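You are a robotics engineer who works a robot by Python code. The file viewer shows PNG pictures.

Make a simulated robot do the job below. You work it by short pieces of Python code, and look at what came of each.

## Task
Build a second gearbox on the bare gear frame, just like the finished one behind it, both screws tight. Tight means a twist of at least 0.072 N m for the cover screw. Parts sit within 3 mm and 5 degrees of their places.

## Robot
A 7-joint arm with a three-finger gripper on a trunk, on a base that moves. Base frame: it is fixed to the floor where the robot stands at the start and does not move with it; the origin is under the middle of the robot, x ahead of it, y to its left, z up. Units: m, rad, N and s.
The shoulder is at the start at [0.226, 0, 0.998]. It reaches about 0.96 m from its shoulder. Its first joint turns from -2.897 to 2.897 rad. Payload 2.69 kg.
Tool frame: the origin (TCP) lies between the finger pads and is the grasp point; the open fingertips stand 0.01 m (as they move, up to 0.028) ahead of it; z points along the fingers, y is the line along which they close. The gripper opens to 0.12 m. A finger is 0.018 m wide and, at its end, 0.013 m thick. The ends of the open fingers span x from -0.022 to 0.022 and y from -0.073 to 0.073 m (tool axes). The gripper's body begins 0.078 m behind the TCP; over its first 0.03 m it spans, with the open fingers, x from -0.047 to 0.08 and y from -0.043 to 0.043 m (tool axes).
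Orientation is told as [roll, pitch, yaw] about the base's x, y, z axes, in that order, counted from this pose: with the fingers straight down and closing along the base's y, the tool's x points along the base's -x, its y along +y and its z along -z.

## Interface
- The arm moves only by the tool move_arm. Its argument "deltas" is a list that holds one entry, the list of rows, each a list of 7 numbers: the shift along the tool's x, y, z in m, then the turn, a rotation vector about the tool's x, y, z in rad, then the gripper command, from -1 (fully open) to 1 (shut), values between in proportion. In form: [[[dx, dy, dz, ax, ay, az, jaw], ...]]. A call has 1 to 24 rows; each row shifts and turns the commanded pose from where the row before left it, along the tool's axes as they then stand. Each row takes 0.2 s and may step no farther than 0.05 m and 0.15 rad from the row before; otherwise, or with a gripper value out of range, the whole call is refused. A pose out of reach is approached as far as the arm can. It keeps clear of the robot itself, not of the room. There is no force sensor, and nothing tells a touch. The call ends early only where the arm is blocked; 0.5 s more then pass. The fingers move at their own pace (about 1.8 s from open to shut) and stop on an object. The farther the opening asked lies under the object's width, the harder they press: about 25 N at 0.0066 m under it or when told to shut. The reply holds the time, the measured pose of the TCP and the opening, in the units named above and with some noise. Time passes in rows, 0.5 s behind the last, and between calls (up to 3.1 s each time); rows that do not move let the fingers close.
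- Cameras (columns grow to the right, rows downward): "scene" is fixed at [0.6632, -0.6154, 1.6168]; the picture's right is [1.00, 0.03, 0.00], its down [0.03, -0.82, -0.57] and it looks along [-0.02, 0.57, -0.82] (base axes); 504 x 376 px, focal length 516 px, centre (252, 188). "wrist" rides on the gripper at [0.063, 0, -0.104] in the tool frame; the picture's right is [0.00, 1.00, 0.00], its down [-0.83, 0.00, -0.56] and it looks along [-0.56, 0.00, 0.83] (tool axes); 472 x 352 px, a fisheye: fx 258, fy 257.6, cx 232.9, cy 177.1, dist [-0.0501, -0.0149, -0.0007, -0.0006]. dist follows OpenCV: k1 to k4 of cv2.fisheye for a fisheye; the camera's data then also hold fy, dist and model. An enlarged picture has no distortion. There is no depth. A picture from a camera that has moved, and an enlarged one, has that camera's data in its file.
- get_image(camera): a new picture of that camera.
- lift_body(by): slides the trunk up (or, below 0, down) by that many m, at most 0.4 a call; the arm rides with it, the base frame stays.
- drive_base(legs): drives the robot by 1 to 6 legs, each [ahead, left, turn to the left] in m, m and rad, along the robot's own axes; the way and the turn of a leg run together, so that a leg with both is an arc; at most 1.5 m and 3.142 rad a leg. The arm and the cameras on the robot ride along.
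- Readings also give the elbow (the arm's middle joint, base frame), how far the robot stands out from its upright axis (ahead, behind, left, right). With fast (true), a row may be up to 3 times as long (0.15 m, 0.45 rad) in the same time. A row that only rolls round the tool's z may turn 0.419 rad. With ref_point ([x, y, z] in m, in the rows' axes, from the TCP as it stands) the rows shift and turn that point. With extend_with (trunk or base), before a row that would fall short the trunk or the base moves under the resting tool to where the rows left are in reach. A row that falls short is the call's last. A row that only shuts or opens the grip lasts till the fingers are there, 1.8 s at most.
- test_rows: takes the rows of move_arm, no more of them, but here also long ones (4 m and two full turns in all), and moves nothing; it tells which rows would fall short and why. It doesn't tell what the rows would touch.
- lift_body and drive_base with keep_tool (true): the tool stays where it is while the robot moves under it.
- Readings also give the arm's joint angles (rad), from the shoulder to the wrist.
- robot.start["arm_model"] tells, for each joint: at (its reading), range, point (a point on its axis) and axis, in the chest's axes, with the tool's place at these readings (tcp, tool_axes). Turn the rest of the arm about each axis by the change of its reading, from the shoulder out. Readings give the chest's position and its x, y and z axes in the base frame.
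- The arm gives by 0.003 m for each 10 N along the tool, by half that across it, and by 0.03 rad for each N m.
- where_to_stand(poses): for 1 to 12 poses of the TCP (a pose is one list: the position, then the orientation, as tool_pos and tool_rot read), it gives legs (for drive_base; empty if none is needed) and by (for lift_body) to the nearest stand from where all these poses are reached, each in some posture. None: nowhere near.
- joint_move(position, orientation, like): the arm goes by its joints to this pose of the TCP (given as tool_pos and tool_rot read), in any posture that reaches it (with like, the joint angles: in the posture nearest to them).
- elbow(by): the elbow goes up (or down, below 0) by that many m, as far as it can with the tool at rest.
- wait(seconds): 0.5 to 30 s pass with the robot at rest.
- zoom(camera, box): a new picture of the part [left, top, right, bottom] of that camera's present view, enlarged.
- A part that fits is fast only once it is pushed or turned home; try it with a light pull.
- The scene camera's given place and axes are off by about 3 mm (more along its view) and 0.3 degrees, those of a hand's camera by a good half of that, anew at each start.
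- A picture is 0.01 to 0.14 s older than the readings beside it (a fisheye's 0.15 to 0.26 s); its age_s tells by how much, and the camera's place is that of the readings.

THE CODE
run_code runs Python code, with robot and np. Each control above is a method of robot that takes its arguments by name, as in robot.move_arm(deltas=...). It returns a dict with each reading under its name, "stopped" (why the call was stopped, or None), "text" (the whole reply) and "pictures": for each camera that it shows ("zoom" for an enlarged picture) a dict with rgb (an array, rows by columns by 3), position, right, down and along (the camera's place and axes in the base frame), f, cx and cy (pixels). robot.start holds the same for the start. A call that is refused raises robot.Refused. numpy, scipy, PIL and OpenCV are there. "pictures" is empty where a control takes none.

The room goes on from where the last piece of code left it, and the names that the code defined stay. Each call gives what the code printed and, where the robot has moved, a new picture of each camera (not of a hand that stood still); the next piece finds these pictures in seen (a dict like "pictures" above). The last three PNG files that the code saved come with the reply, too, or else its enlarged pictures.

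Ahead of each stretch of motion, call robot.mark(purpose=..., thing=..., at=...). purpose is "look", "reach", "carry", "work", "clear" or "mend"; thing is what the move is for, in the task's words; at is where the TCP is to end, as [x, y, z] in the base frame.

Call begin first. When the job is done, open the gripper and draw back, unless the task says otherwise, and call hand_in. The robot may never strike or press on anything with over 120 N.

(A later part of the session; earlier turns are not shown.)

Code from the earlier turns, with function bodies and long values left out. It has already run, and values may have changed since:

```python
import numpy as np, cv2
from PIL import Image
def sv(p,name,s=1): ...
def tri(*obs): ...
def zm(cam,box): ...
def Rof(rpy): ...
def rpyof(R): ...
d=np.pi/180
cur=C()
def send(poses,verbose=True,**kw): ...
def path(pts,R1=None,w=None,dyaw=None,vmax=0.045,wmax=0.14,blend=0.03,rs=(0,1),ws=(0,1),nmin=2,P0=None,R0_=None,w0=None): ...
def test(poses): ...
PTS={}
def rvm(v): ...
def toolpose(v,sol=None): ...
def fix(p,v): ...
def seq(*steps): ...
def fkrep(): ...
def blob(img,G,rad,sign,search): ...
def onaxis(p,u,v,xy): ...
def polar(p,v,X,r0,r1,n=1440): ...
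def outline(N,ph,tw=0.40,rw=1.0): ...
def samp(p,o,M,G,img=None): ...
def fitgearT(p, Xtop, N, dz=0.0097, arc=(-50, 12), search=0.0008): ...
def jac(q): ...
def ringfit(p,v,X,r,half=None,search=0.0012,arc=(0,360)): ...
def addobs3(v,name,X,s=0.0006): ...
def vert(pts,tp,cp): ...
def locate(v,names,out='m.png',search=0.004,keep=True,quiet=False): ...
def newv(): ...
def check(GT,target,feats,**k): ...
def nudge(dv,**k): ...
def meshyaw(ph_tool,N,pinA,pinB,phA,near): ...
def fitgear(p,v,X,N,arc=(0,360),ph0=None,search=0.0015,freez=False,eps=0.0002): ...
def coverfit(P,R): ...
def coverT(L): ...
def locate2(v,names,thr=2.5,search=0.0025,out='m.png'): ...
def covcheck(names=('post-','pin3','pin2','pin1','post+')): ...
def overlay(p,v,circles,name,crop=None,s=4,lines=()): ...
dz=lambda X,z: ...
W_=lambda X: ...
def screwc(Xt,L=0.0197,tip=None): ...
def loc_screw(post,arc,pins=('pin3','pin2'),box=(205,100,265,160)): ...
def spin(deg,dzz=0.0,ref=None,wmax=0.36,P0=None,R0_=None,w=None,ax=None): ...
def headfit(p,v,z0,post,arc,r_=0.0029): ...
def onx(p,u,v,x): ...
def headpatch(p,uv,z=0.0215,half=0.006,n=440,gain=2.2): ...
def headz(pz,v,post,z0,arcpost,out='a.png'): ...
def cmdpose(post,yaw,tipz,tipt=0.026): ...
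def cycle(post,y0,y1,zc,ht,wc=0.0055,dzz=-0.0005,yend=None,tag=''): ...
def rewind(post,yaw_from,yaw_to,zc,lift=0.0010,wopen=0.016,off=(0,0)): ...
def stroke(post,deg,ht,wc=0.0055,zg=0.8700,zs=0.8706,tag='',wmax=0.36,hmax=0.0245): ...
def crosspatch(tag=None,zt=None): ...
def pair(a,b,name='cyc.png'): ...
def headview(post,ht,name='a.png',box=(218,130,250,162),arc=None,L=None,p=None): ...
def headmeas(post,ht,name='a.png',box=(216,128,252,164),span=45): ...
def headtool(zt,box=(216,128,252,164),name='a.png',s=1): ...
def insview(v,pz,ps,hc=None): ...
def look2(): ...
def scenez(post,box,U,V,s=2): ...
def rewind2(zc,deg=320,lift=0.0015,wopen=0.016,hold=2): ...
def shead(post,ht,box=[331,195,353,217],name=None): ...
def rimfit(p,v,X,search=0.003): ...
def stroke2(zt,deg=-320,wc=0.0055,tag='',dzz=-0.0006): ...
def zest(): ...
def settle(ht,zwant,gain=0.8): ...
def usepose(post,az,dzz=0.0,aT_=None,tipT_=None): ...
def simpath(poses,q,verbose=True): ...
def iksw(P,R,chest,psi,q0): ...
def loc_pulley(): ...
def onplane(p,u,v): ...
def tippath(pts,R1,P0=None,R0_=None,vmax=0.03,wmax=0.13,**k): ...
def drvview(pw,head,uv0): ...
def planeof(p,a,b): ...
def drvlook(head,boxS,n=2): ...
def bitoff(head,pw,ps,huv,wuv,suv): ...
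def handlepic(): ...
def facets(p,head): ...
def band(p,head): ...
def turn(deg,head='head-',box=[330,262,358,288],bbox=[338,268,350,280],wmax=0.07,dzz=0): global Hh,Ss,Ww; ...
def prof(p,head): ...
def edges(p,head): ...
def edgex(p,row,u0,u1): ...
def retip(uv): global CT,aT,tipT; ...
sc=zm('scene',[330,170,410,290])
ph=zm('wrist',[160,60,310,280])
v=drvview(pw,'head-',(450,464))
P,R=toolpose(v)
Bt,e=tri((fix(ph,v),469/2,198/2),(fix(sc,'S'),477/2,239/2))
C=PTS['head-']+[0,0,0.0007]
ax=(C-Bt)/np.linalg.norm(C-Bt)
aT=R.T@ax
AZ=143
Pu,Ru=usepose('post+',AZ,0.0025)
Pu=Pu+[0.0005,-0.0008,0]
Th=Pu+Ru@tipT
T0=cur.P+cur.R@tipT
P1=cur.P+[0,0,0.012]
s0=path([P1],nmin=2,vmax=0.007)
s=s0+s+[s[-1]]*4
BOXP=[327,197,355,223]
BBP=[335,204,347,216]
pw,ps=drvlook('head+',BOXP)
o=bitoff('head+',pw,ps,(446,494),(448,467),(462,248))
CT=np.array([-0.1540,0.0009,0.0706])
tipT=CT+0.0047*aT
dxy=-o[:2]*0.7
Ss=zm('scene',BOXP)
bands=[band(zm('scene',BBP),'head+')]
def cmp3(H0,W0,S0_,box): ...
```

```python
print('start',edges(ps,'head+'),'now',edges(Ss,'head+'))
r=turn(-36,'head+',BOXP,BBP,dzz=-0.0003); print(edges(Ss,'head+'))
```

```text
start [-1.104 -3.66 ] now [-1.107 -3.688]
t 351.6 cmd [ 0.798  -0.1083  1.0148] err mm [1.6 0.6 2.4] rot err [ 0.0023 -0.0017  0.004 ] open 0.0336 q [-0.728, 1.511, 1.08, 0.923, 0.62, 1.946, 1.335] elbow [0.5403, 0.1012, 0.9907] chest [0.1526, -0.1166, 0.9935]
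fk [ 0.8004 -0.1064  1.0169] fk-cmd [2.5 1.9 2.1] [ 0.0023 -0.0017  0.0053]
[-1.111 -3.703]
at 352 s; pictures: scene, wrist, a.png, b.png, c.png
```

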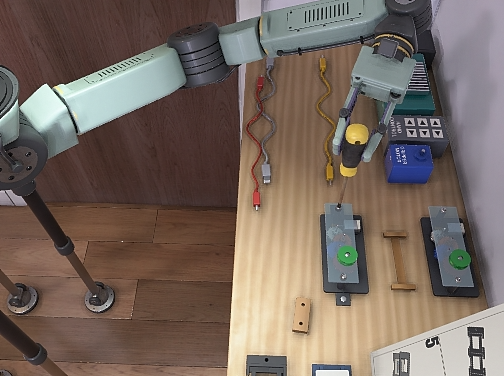

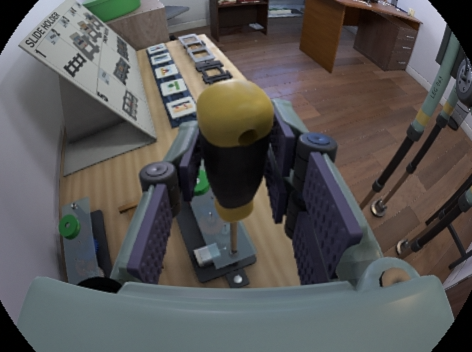

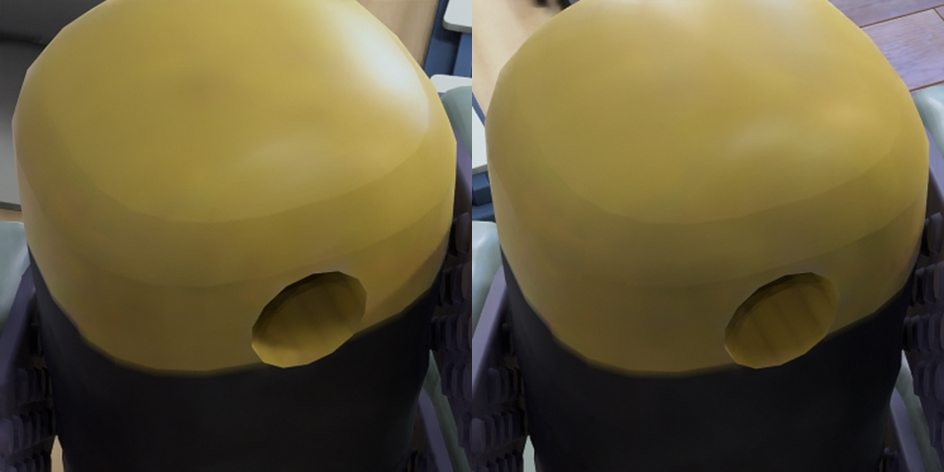

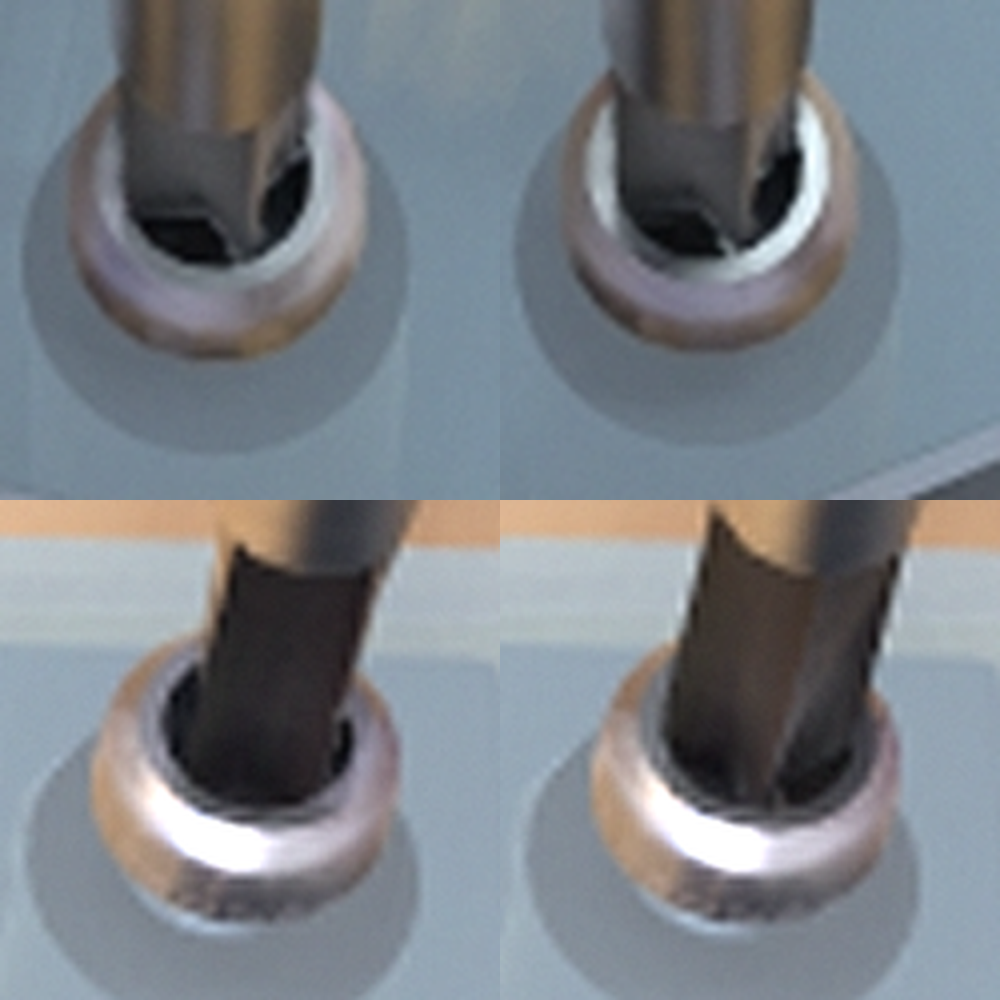

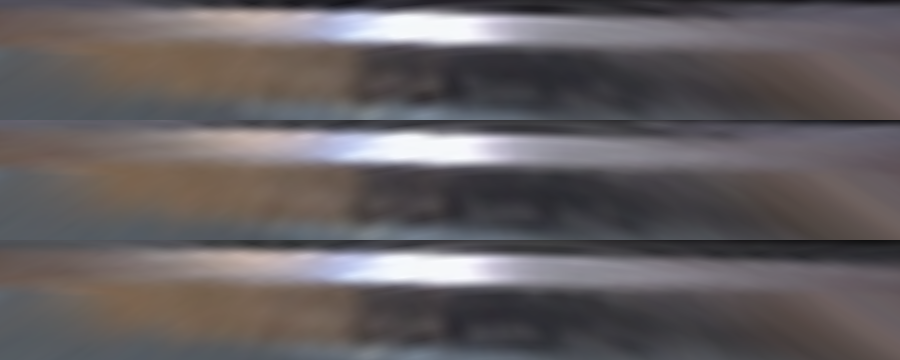

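```python
P1=cur.P+[0,0,0.011]; s0=path([P1],nmin=2,vmax=0.007)
retip((435,438))
AZ=160; Pu,Ru=usepose('post+',AZ,0.0015); Pu=Pu+[-0.0008,0.0012,-0.0010]
s=tippath([Pu+Ru@tipT+[0,0,0.004],Pu+Ru@tipT],Ru,P0=P1,R0_=cur.R,vmax=0.008,wmax=0.14,rs=(0,0.9),blend=0.004); s=s0+s+[s[-1]]*4
robot.mark(purpose='work',thing='cover screw 2',at=usepose('post+',AZ,-0.004)[0].tolist())
test(s); r=send(s); fkrep()
pw,ps=drvlook('head+',BOXP)
```

```text
CT [-0.1534  0.0001  0.0723] aT [-0.9342  0.0029  0.3566]
21 every row is in reach
t 356.4 cmd [ 0.7812 -0.1168  1.0224] err mm [2.2 0.  2.1] rot err [ 0.0023  0.0003 -0.0023] open 0.0336 q [-1.358, 1.564, 1.208, 2.32, 2.119, 0.892, -0.824] elbow [0.3553, 0.2268, 1.0061] chest [0.1508, -0.1174, 0.9948]
fk [ 0.7817 -0.1159  1.0239] fk-cmd [0.5 0.9 1.6] [ 0.004   0.0013 -0.0024]
at 356 s; pictures: scene, wrist, a.png, b.png
```

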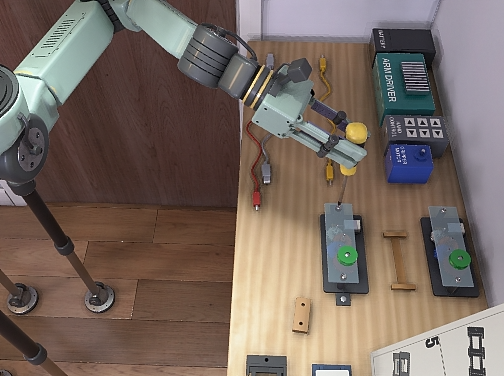

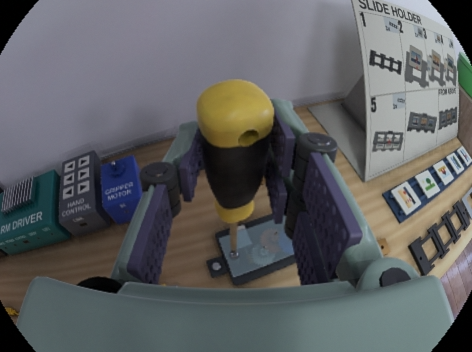

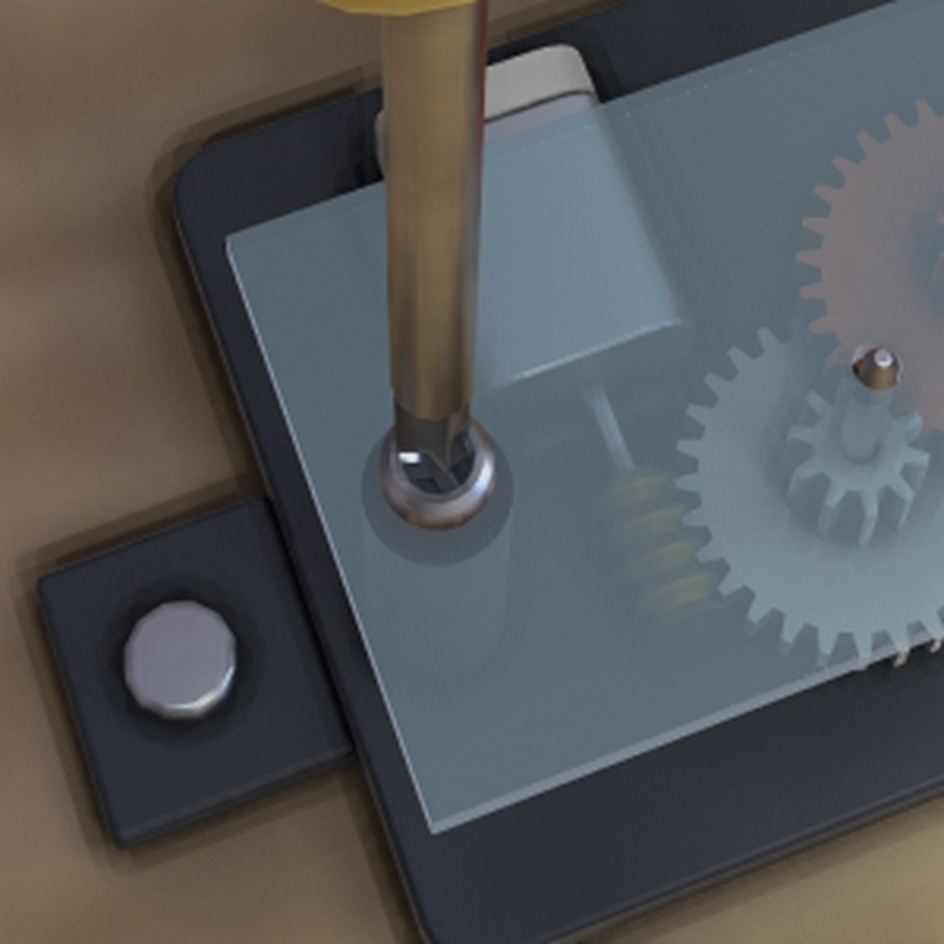

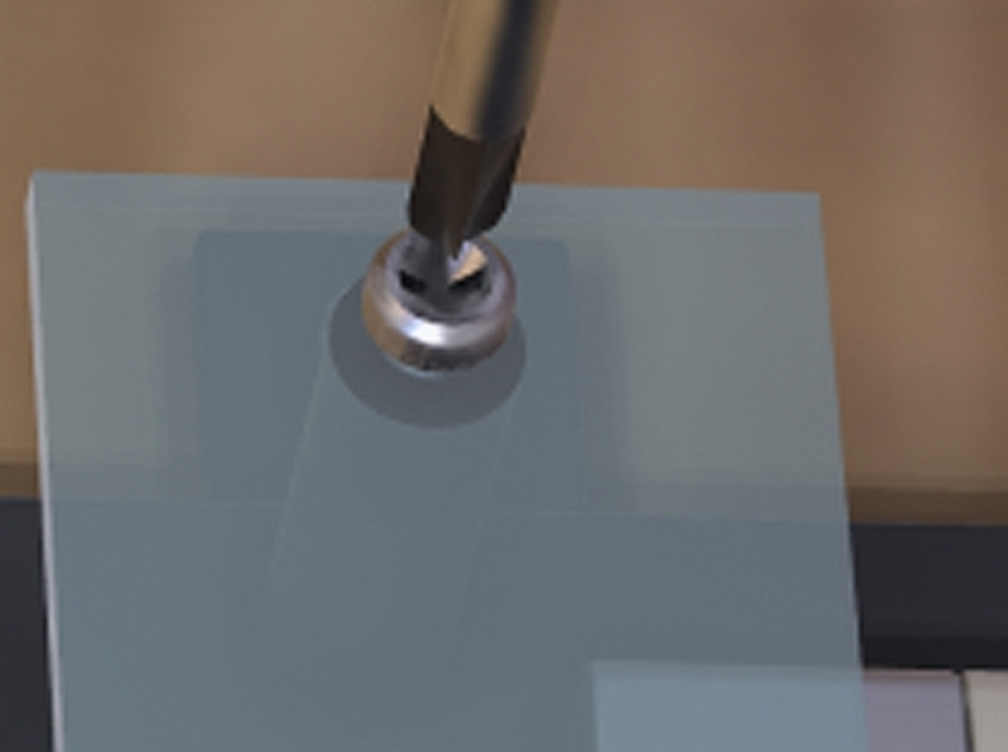

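```python
o=bitoff('head+',pw,ps,(436,456),(430.5,437),(455,219))
dxy=-o[:2]*0.7
r=send(seq(dict(pts=[cur.P+[*dxy,-0.0015],cur.P+[*dxy,-o[2]-0.0018]],nmin=5),('hold',2))); fkrep()
Hh=handlepic(); Ww=zm('wrist',[215,232,258,275]); Ss=zm('scene',BOXP); bands.append(band(zm('scene',BBP),'head+'))
r=turn(-78,'head+',BOXP,BBP,wmax=0.08)
```

```text
view shift [-1.9 -2.4  0. ] 0.43
corners off mm [-0.41  0.1   5.96] [0.0005, 0.0005] tool [-0.154  -0.0005  0.0735] | by hand pose [-1.4  -0.15  6.97] scene head [441. 275.]
t 357.8 cmd [ 0.7815 -0.1169  1.0146] err mm [ 1.5 -0.   4.1] rot err [-0.0004  0.0003 -0.0069] open 0.0336 q [-1.358, 1.55, 1.222, 2.327, 2.138, 0.888, -0.827] elbow [0.3574, 0.2268, 0.9979] chest [0.1506, -0.1174, 0.9949]
fk [ 0.7813 -0.1174  1.0178] fk-cmd [-0.2 -0.5  3.2] [ 0.001   0.0005 -0.0059]
t 362.3 cmd [ 0.7951 -0.1081  1.0146] err mm [ 1.4 -0.8  3.5] rot err [0.0023 0.0008 0.0046] open 0.0336 q [-0.894, 1.405, 1.011, 1.244, 0.731, 1.669, 1.117] elbow [0.4971, 0.1454, 0.9522] chest [0.1506, -0.1174, 0.9948]
fk [ 0.7949 -0.1087  1.0176] fk-cmd [-0.2 -0.6  3. ] [0.0021 0.0019 0.0039]
at 362 s; pictures: scene, wrist, a.png, b.png, c.png
```

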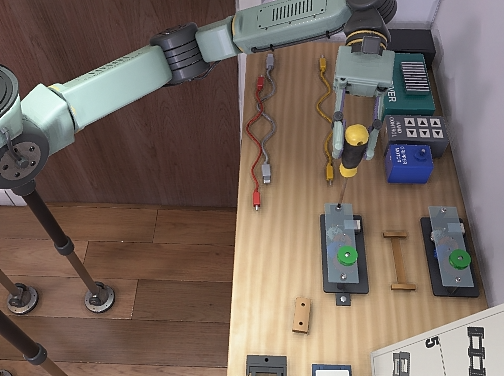

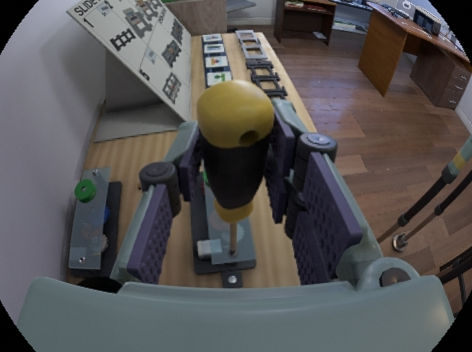

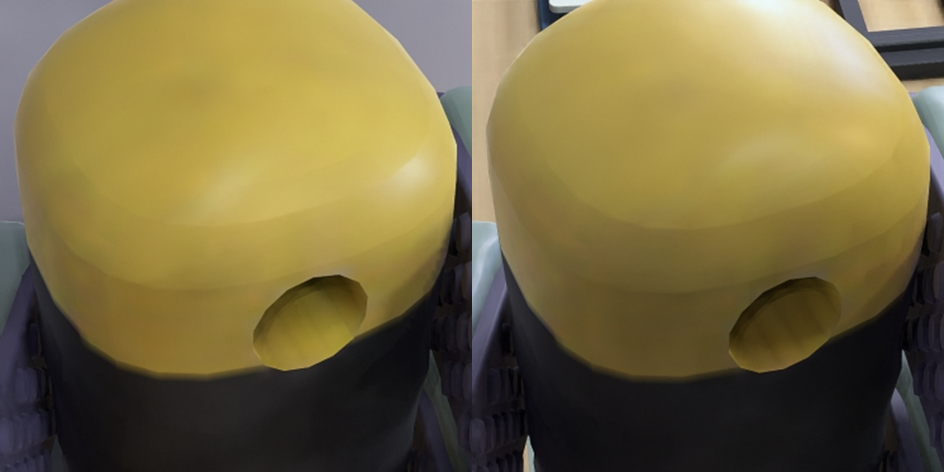

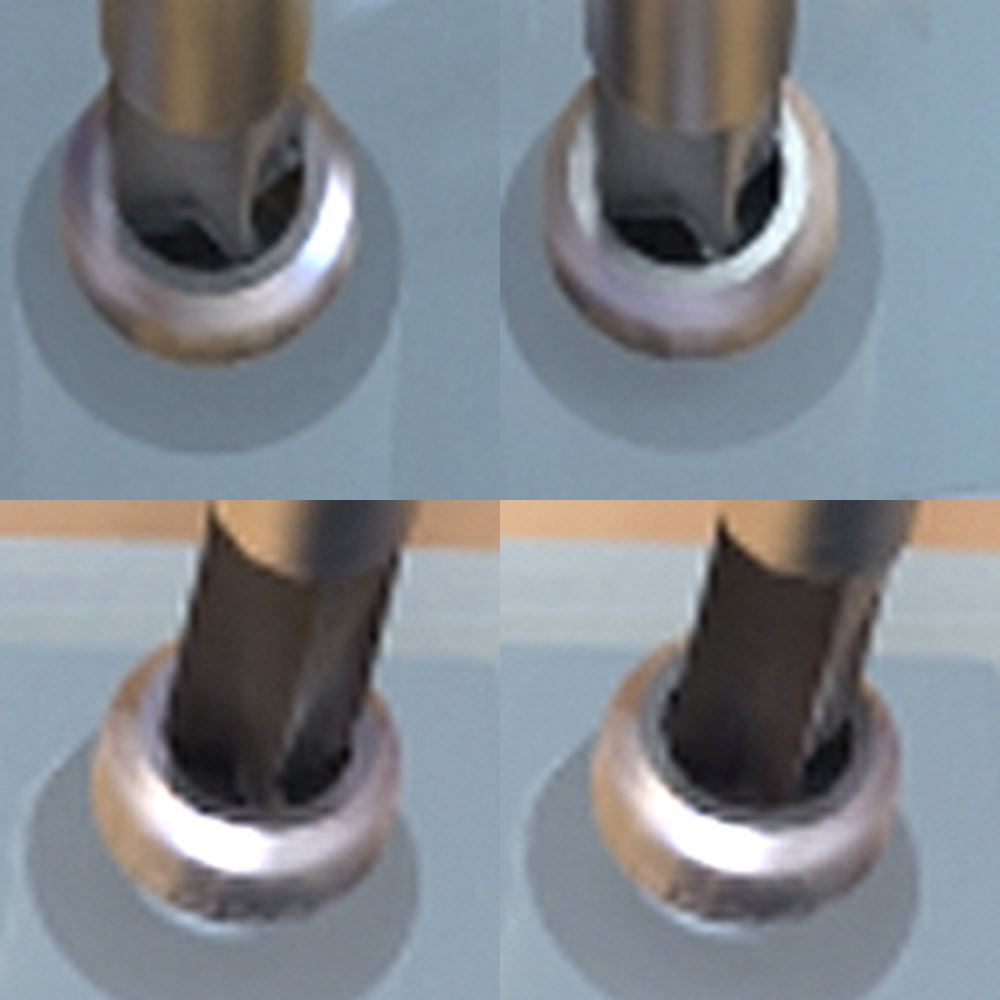

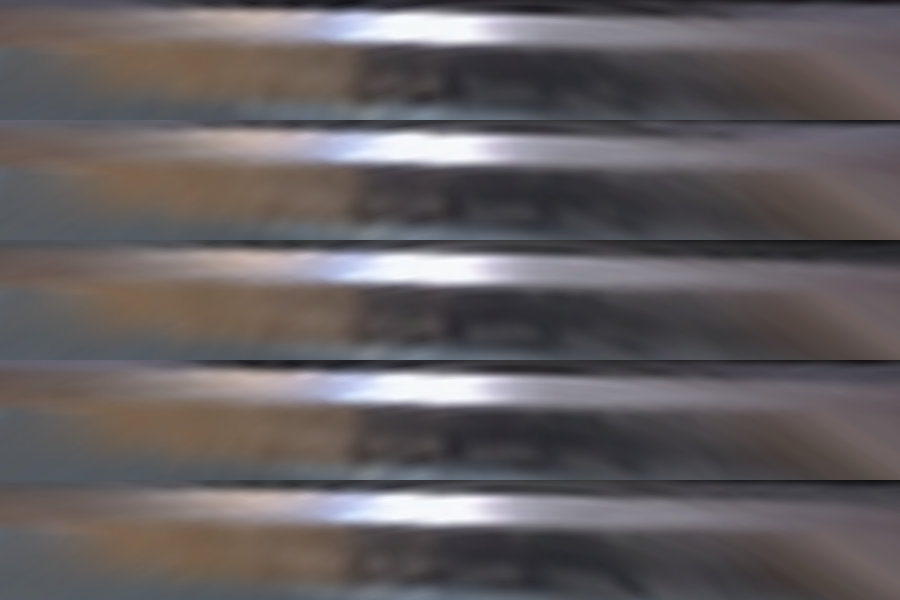

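```python
r=send([(cur.P,cur.R,0.0302)]*3); fkrep()
Hh,Ww,Ss=cmp3(Hh,Ww,Ss,BOXP); Image.open('a.png').save('a0.png')
r=turn(-12,'head+',BOXP,BBP,wmax=0.04,dzz=0.001)
W=Image.new('RGB',(944,944)); W.paste(Image.open('a0.png'),(0,0)); W.paste(Image.open('a.png'),(0,472)); W.save('d.png')
```

```text
t 363.1 cmd [ 0.7951 -0.1081  1.0146] err mm [ 1.3 -0.5  3.5] rot err [-0.0009 -0.0002  0.0014] open 0.0336 q [-0.892, 1.405, 1.009, 1.239, 0.73, 1.674, 1.122] elbow [0.4983, 0.1453, 0.9559] chest [0.1506, -0.1174, 0.9948]
fk [ 0.7949 -0.108   1.018 ] fk-cmd [-0.2  0.1  3.4] [ 0.0001 -0.0006  0.    ]
t 365.2 cmd [ 0.7978 -0.1087  1.0156] err mm [ 0.8 -1.1  2.4] rot err [-0.0002  0.005   0.0007] open 0.0328 q [-0.747, 1.464, 1.007, 0.993, 0.689, 1.908, 1.258] elbow [0.5341, 0.1083, 0.9767] chest [0.1508, -0.1174, 0.9948]
fk [ 0.7977 -0.1087  1.0172] fk-cmd [-0.1 -0.1  1.6] [0.001  0.0055 0.0022]
at 365 s; pictures: scene, wrist, b.png, c.png, d.png
```

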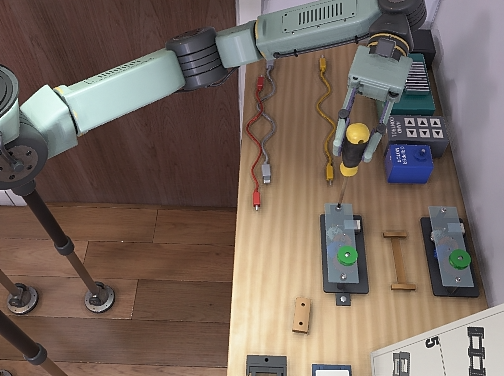

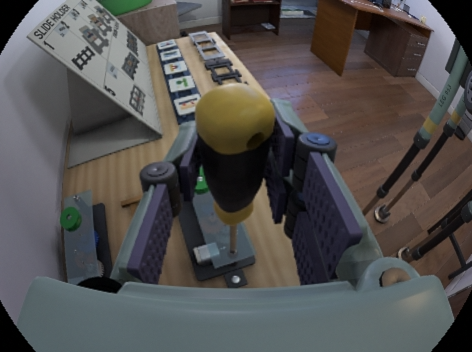

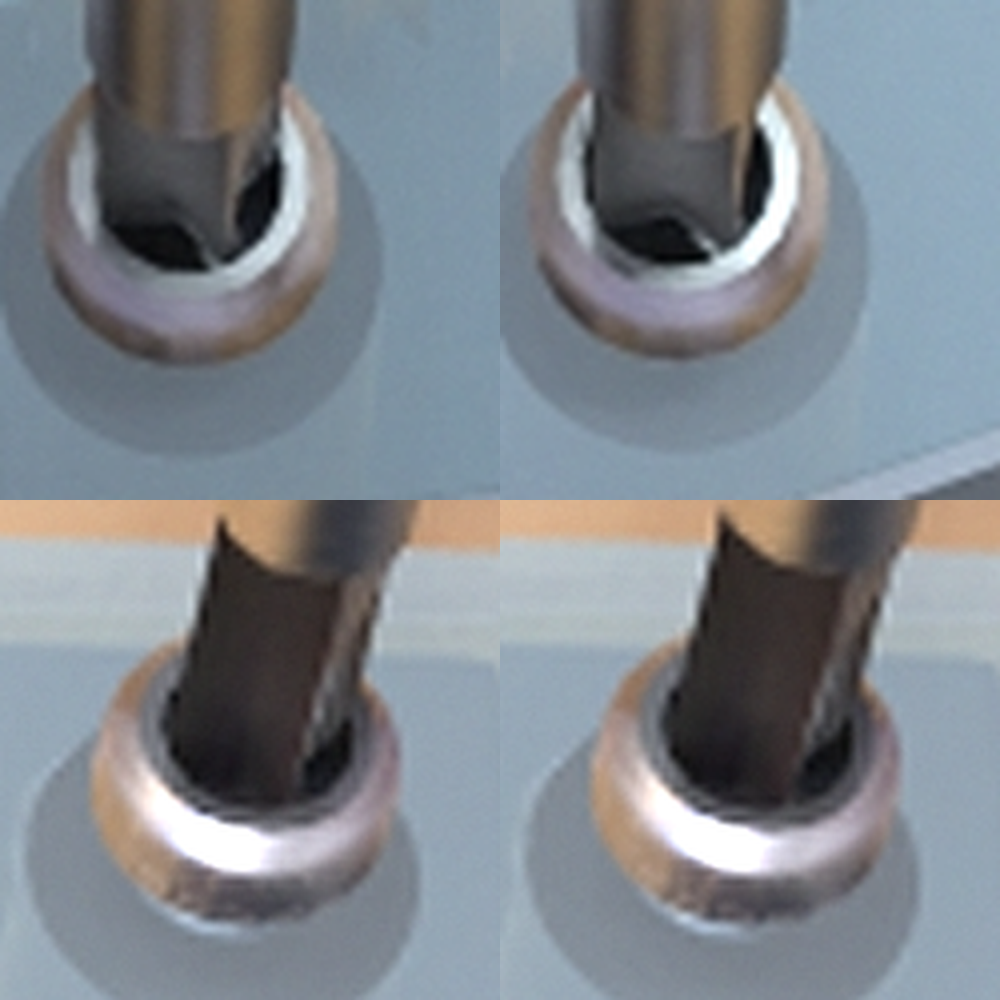

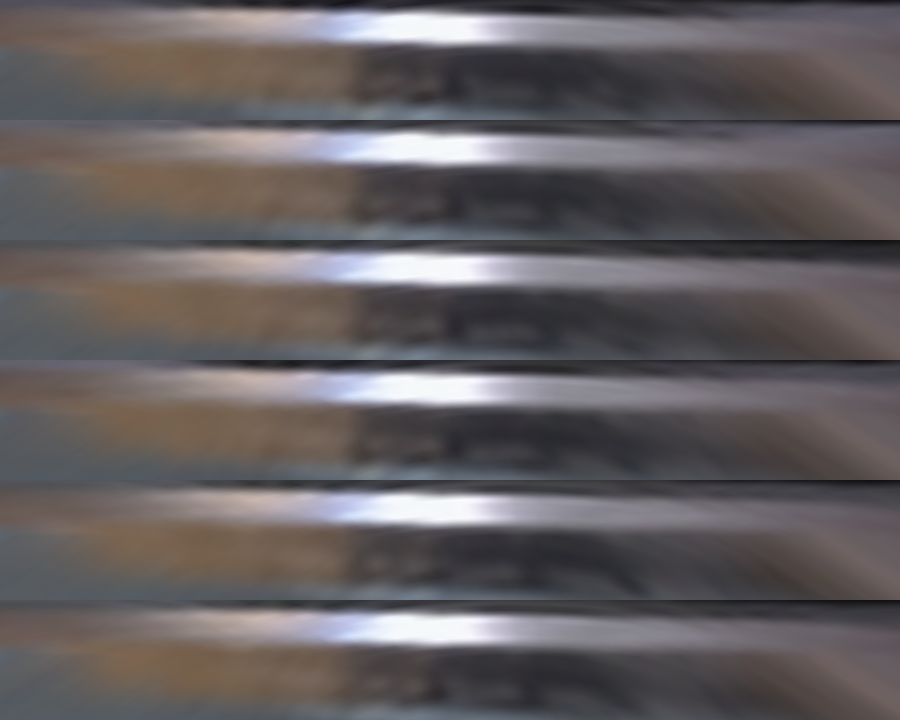

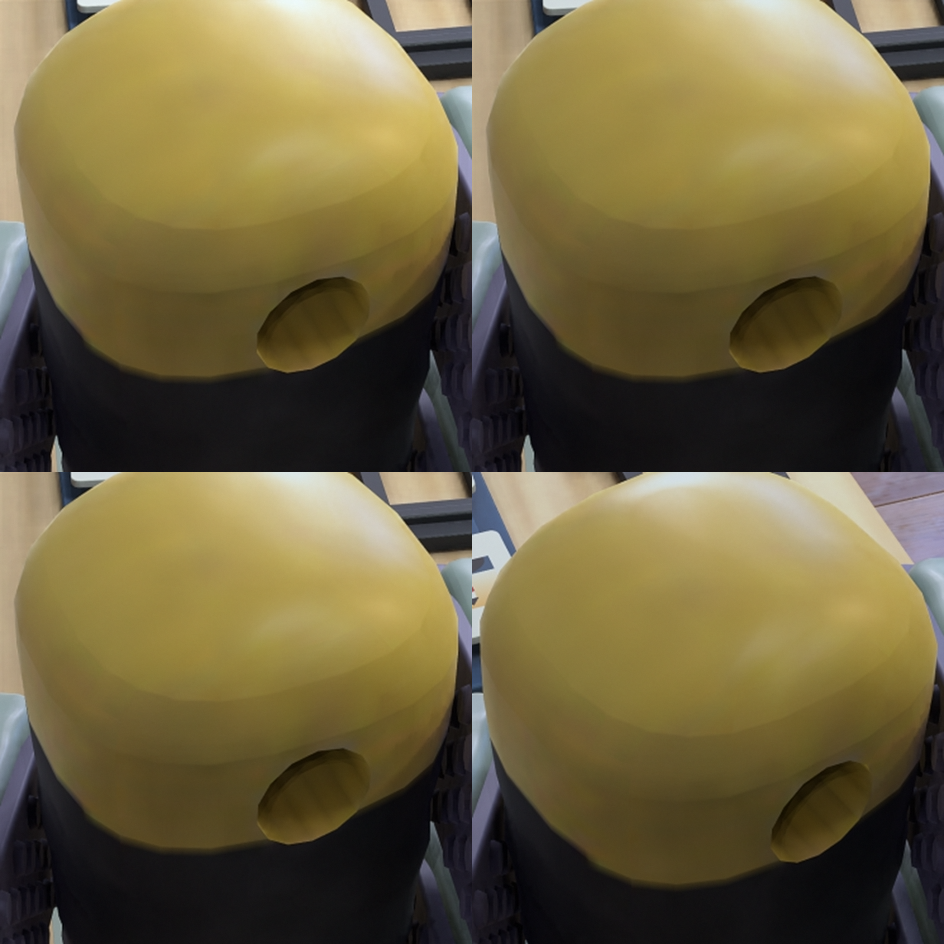

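```python
r=send([(cur.P,cur.R,0.022)])
pw,ps=drvlook('head+',BOXP); sc=zm('scene',[320,105,400,225]); sv(sc,'b.png',2); ph=zm('wrist',[160,60,310,280]); sv(ph,'c.png',2)
```

```text
t 365.8 cmd [ 0.7978 -0.1087  1.0156] err mm [ 2.3 -0.2  3.1] rot err [-0.0035  0.0047  0.0014] open 0.0328 q [-0.745, 1.464, 1.007, 0.986, 0.686, 1.911, 1.262] elbow [0.5341, 0.1083, 0.9767] chest [0.1508, -0.1174, 0.9948]
at 366 s; pictures: scene, wrist, a.png, b.png, c.png
```

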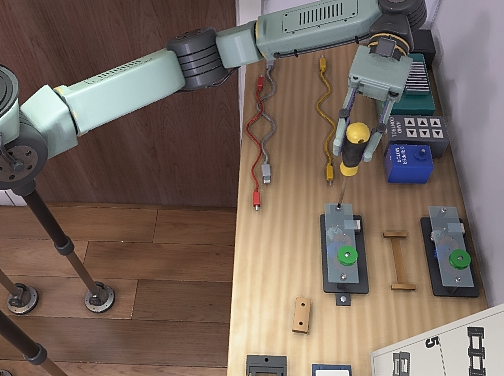

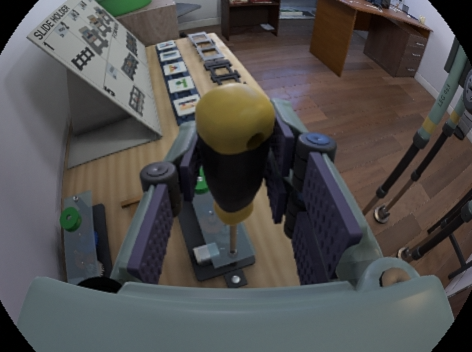

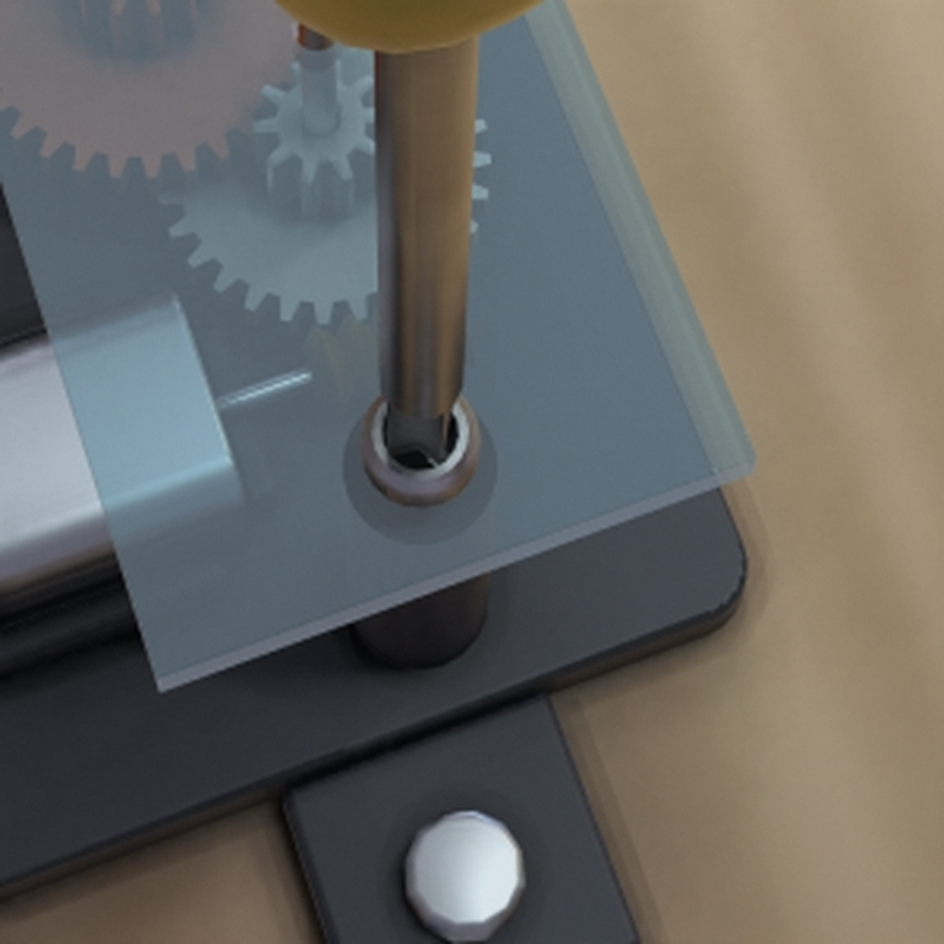

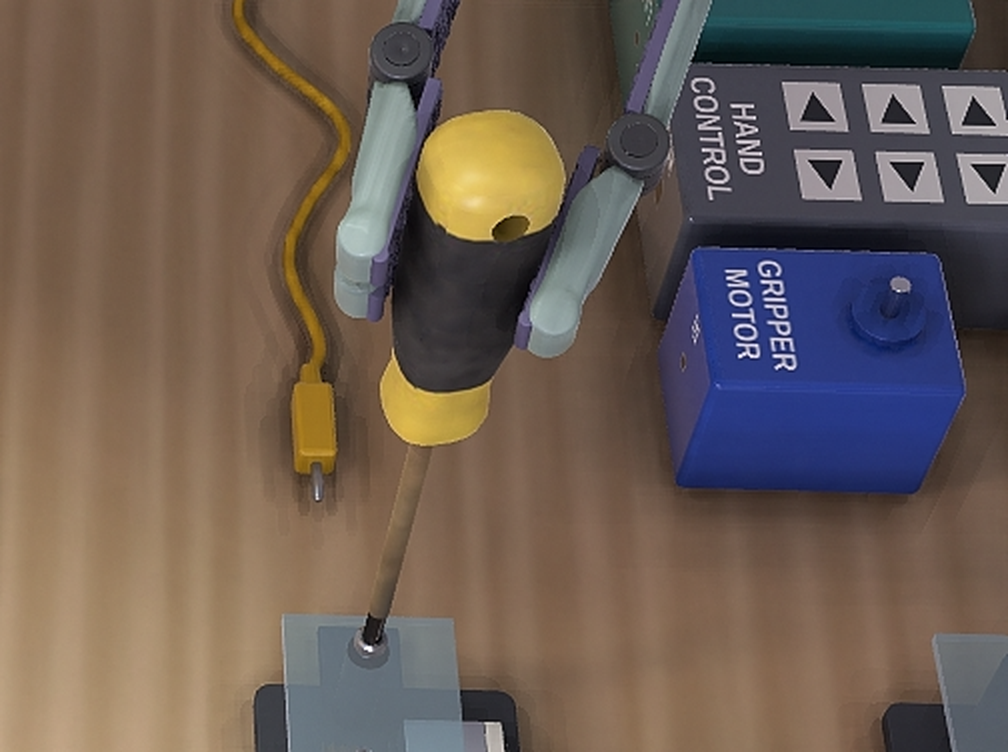

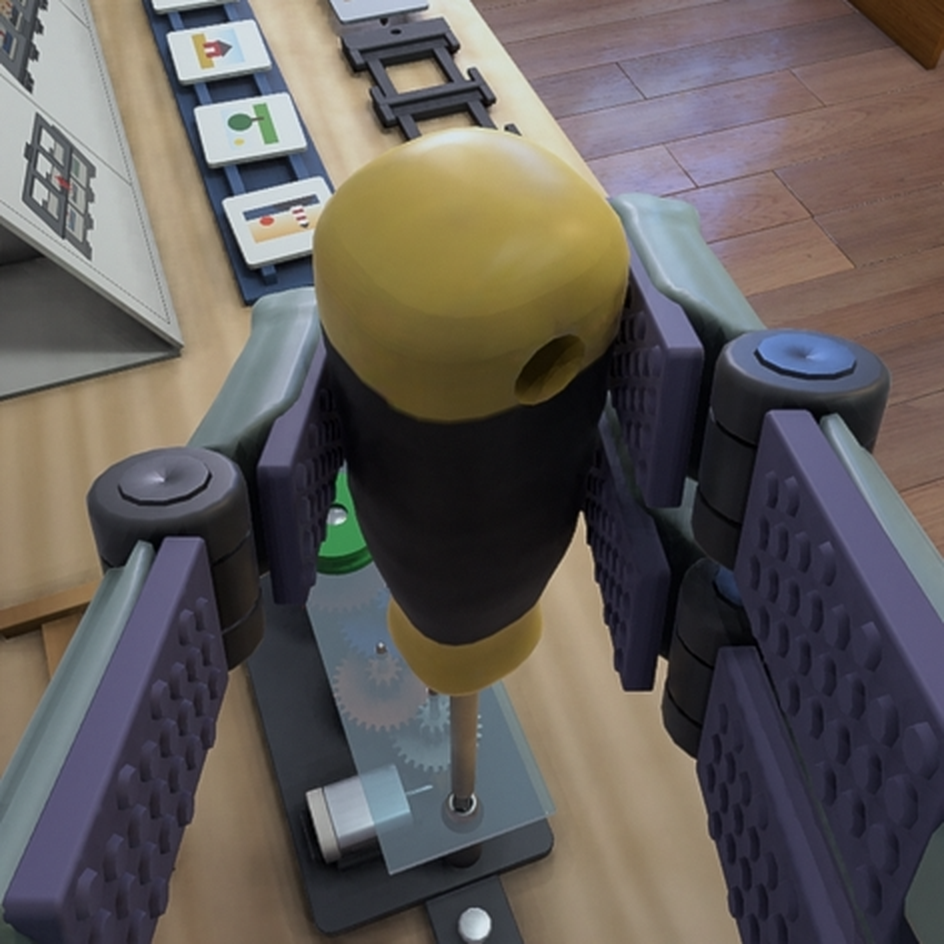

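```python
v=drvview(pw,'head+',(419,433)); P,R=toolpose(v)
Bt,e=tri((fix(ph,v),471/2,224/2),(fix(sc,'S'),491/2,172/2)); C=PTS['head+']+[0,0,0.0007]
ax=(C-Bt)/np.linalg.norm(C-Bt); print('butt',Bt,e,'axis',ax,'len',np.linalg.norm(C-Bt))
CT=R.T@(C-P); aT=R.T@ax; tipT=CT+0.0047*aT; BT=R.T@(Bt-P); print('CT',CT,'aT',aT,'BT',BT)
tips=np.array([[x,y,0.028] for x,y in [(0.0237,0.0165),(0.0237,0.028),(-0.0237,0.028),(0.009,-0.0165),(0.009,-0.028),(-0.009,-0.028)]])
def setpose(slope,phi):
    a=aT; zt=np.array([0,0,1.]); e1=zt-(zt@a)*a; e1/=np.linalg.norm(e1); A=np.c_[a,e1,np.cross(a,e1)]
    w=rvm([0,0,-0.3*d])@np.array([np.cos(slope*d),0,-np.sin(slope*d)]); dn=np.array([0,0,-1.]); w1=dn-(dn@w)*w; w1/=np.linalg.norm(w1); w1=rvm(w*phi*d)@w1
    R=np.c_[w,w1,np.cross(w,w1)]@A.T
    P=np.array([0.9635,-0.329,0])-R@CT; P[2]=0.8004+0.0008-(tips@R.T)[:,2].min(); return P,R
for slope in (3.5,5,6):
    for phi in (0,6,10):
        P,R=setpose(slope,phi); print(slope,phi,P,np.degrees(rpyof(R)).round(1),'tip z',(P+R@CT)[2].round(4),'butt',(P+R@BT).round(4),'hand leans y',(-R[:,2])[1].round(2))
```

```text
view shift [-1.5  1.   0. ] 0.45
butt [ 0.795  -0.1181  1.0431] [0.0009, 0.0009] axis [-0.004  -0.0203 -0.9998] len 0.1942373008498767
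CT [-0.1532 -0.0018  0.0733] aT [-0.9289 -0.0047  0.3703] BT [ 0.0272 -0.0009  0.0014]
3.5 0 [ 0.795  -0.3271  0.8353] [ -0.1 -18.2   0. ] tip z 0.8136 butt [ 0.7696 -0.328   0.8254] hand leans y 0.0
3.5 6 [ 0.795  -0.3283  0.8333] [  6.2 -18.1  -2.3] tip z 0.8116 butt [ 0.7696 -0.328   0.8235] hand leans y -0.1
3.5 10 [ 0.795  -0.3291  0.835 ] [ 10.4 -18.   -3.9] tip z 0.8133 butt [ 0.7696 -0.328   0.8251] hand leans y -0.16
5 0 [ 0.7957 -0.3271  0.8349] [ -0.1 -16.7   0. ] tip z 0.8088 butt [ 0.77   -0.328   0.8257] hand leans y 0.0
5 6 [ 0.7957 -0.3283  0.8333] [  6.2 -16.6  -2.3] tip z 0.8072 butt [ 0.77   -0.328   0.8241] hand leans y -0.1
5 10 [ 0.7957 -0.3291  0.835 ] [ 10.3 -16.5  -3.8] tip z 0.8089 butt [ 0.77   -0.328   0.8258] hand leans y -0.16
6 0 [ 0.7961 -0.3271  0.8346] [ -0.1 -15.7   0. ] tip z 0.8056 butt [ 0.7703 -0.328   0.8259] hand leans y 0.0
6 6 [ 0.7961 -0.3283  0.8333] [  6.1 -15.6  -2.3] tip z 0.8042 butt [ 0.7703 -0.328   0.8245] hand leans y -0.1
6 10 [ 0.7961 -0.3291  0.835 ] [ 10.2 -15.5  -3.8] tip z 0.8059 butt [ 0.7703 -0.328   0.8262] hand leans y -0.16
at 366 s; pictures: none, as the robot has not moved
```

```python
Ps,Rs=setpose(5.8,8); Ts=Ps+Rs@tipT; T0=cur.P+cur.R@tipT
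robot.mark(purpose='carry',thing='screwdriver',at=Ps.tolist())
P1=cur.P+[0,0,0.012]; s0=path([P1],nmin=2,vmax=0.007)
s=tippath([T0+[0.01,-0.015,0.045],[0.88,-0.27,0.90],Ts+[-0.004,0.004,0.062],Ts+[0,0,0.006]],Rs,P0=P1,R0_=cur.R,vmax=0.04,wmax=0.145,rs=(0.03,0.86),blend=0.035); s=s0+s
print(len(s))
for P,R,w in s[::2]: print(P.round(3),'tip',(P+R@tipT).round(3),'butt',(P+R@BT).round(3),'wrist',(P-0.235*R[:,2]).round(3))
test(s)
```

```text
20
[ 0.798 -0.109  1.022] tip [ 0.795 -0.123  0.848] butt [ 0.795 -0.119  1.047] wrist [0.873 0.098 1.105]
[ 0.8   -0.112  1.035] tip [ 0.797 -0.126  0.861] butt [ 0.797 -0.123  1.06 ] wrist [0.875 0.094 1.119]
[ 0.787 -0.154  1.06 ] tip [ 0.811 -0.147  0.887] butt [ 0.778 -0.167  1.082] wrist [0.873 0.029 1.18 ]
[ 0.774 -0.208  1.054] tip [ 0.831 -0.183  0.891] butt [ 0.76  -0.222  1.073] wrist [ 0.861 -0.06   1.215]
[ 0.761 -0.255  1.04 ] tip [ 0.851 -0.219  0.895] butt [ 0.742 -0.269  1.054] wrist [ 0.836 -0.146  1.235]
[ 0.753 -0.293  1.018] tip [ 0.873 -0.255  0.898] butt [ 0.729 -0.305  1.026] wrist [ 0.804 -0.225  1.237]
[ 0.756 -0.317  0.983] tip [ 0.902 -0.284  0.891] butt [ 0.731 -0.325  0.984] wrist [ 0.774 -0.287  1.215]
[ 0.772 -0.325  0.938] tip [ 0.935 -0.306  0.879] butt [ 0.745 -0.329  0.934] wrist [ 0.749 -0.329  1.172]
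[ 0.79  -0.324  0.885] tip [ 0.962 -0.324  0.856] butt [ 0.764 -0.323  0.876] wrist [ 0.725 -0.354  1.109]
[ 0.795 -0.328  0.848] tip [ 0.968 -0.328  0.819] butt [ 0.77  -0.327  0.84 ] wrist [ 0.731 -0.358  1.072]
20 every row is in reach
at 366 s; pictures: scene, wrist
```

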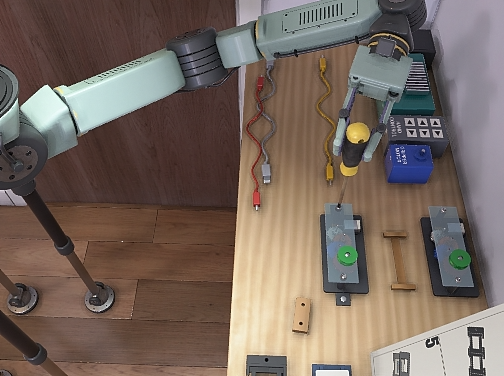

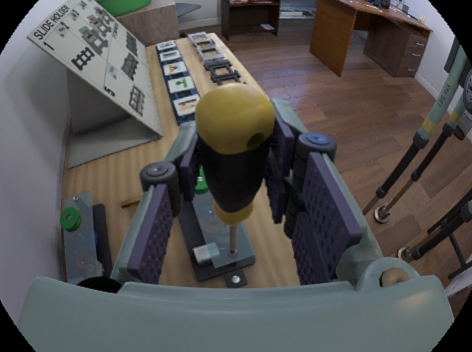

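```python
r=send(s+[s[-1]]*2); fkrep()
print('tip',np.array(r['tool_pos'])+Rof(r['tool_rot'])@CT)
sv(zm('wrist',[160,80,310,280]),'a.png',2); sv(zm('scene',[305,290,435,376]),'b.png',2)
```

```text
t 370.5 cmd [ 0.796  -0.3287  0.8402] err mm [ 0.1 -1.8  1.8] rot err [ 0.0022  0.003  -0.0009] open 0.0328 q [-0.356, 1.791, 1.599, 1.644, 1.656, 1.573, 1.895] elbow [0.5953, -0.0267, 1.0719] chest [0.1513, -0.1167, 0.9961]
fk [ 0.7948 -0.3286  0.8413] fk-cmd [-1.2  0.1  1.1] [0.0011 0.0039 0.    ]
tip [ 0.9635 -0.3309  0.813 ]
at 370 s; pictures: scene, wrist, a.png, b.png
```

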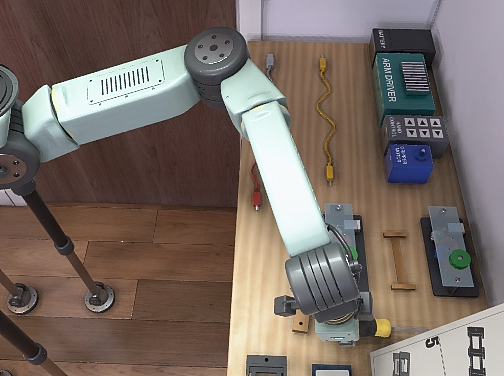

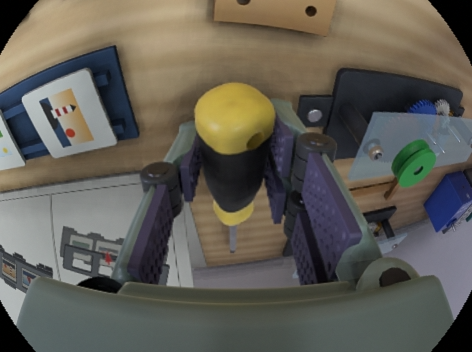

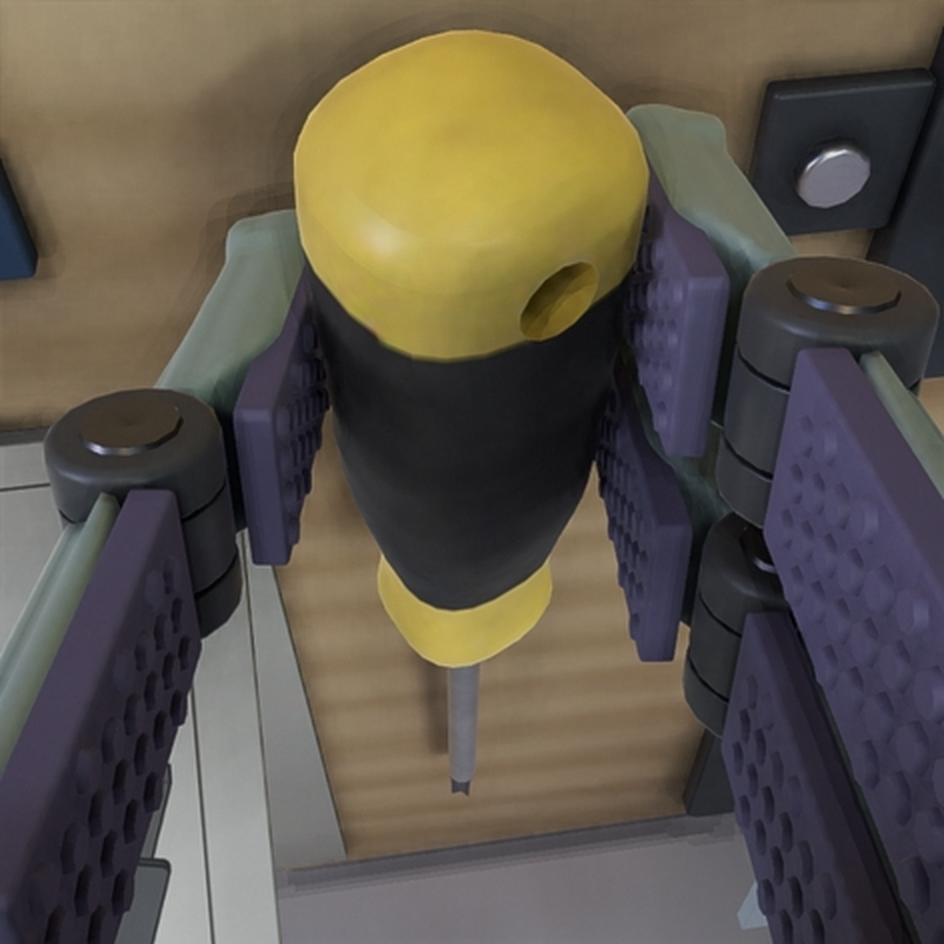

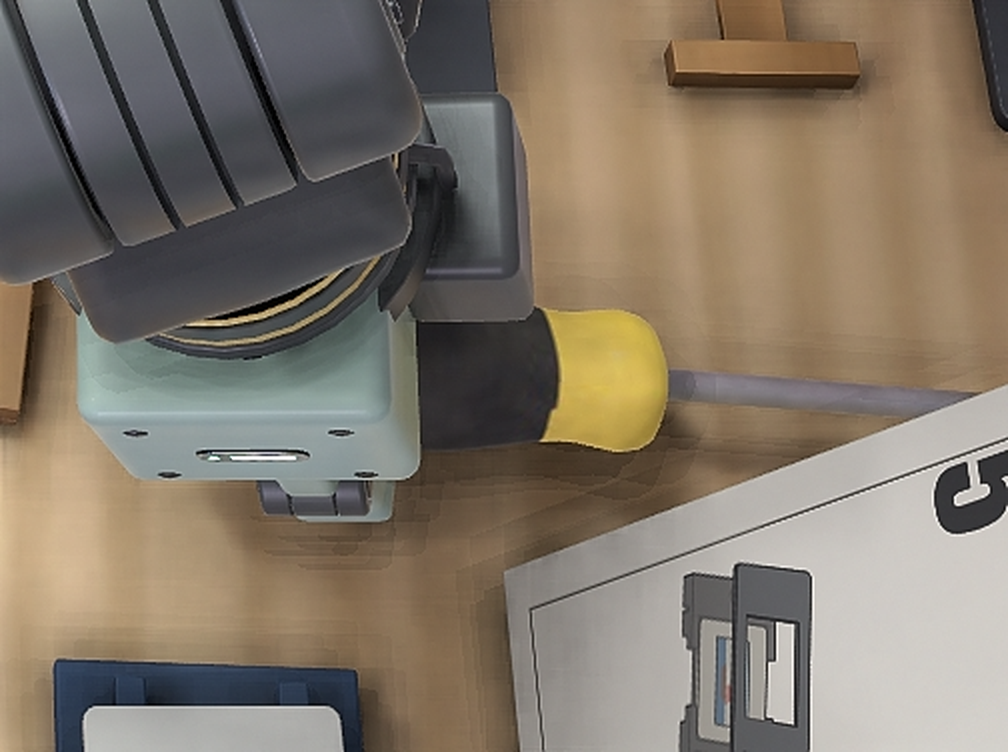

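```python
print(cur.P, cur.R, cur.w, Ps, Rs)
p=robot.get_image(camera='scene')['pictures']['scene']; sv(p,'a.png',2)
p=robot.get_image(camera='wrist')['pictures']['wrist']; sv(p,'b.png',2)
```

```text
[ 0.796  -0.3287  0.8402] [[-0.961   0.0144  0.2762]
 [ 0.0515  0.9905  0.1278]
 [-0.2717  0.1371 -0.9526]] 0.022 [ 0.796  -0.3287  0.8342] [[-0.961   0.0144  0.2762]
 [ 0.0515  0.9905  0.1278]
 [-0.2717  0.1371 -0.9526]]
at 370 s; pictures: a.png, b.png
```

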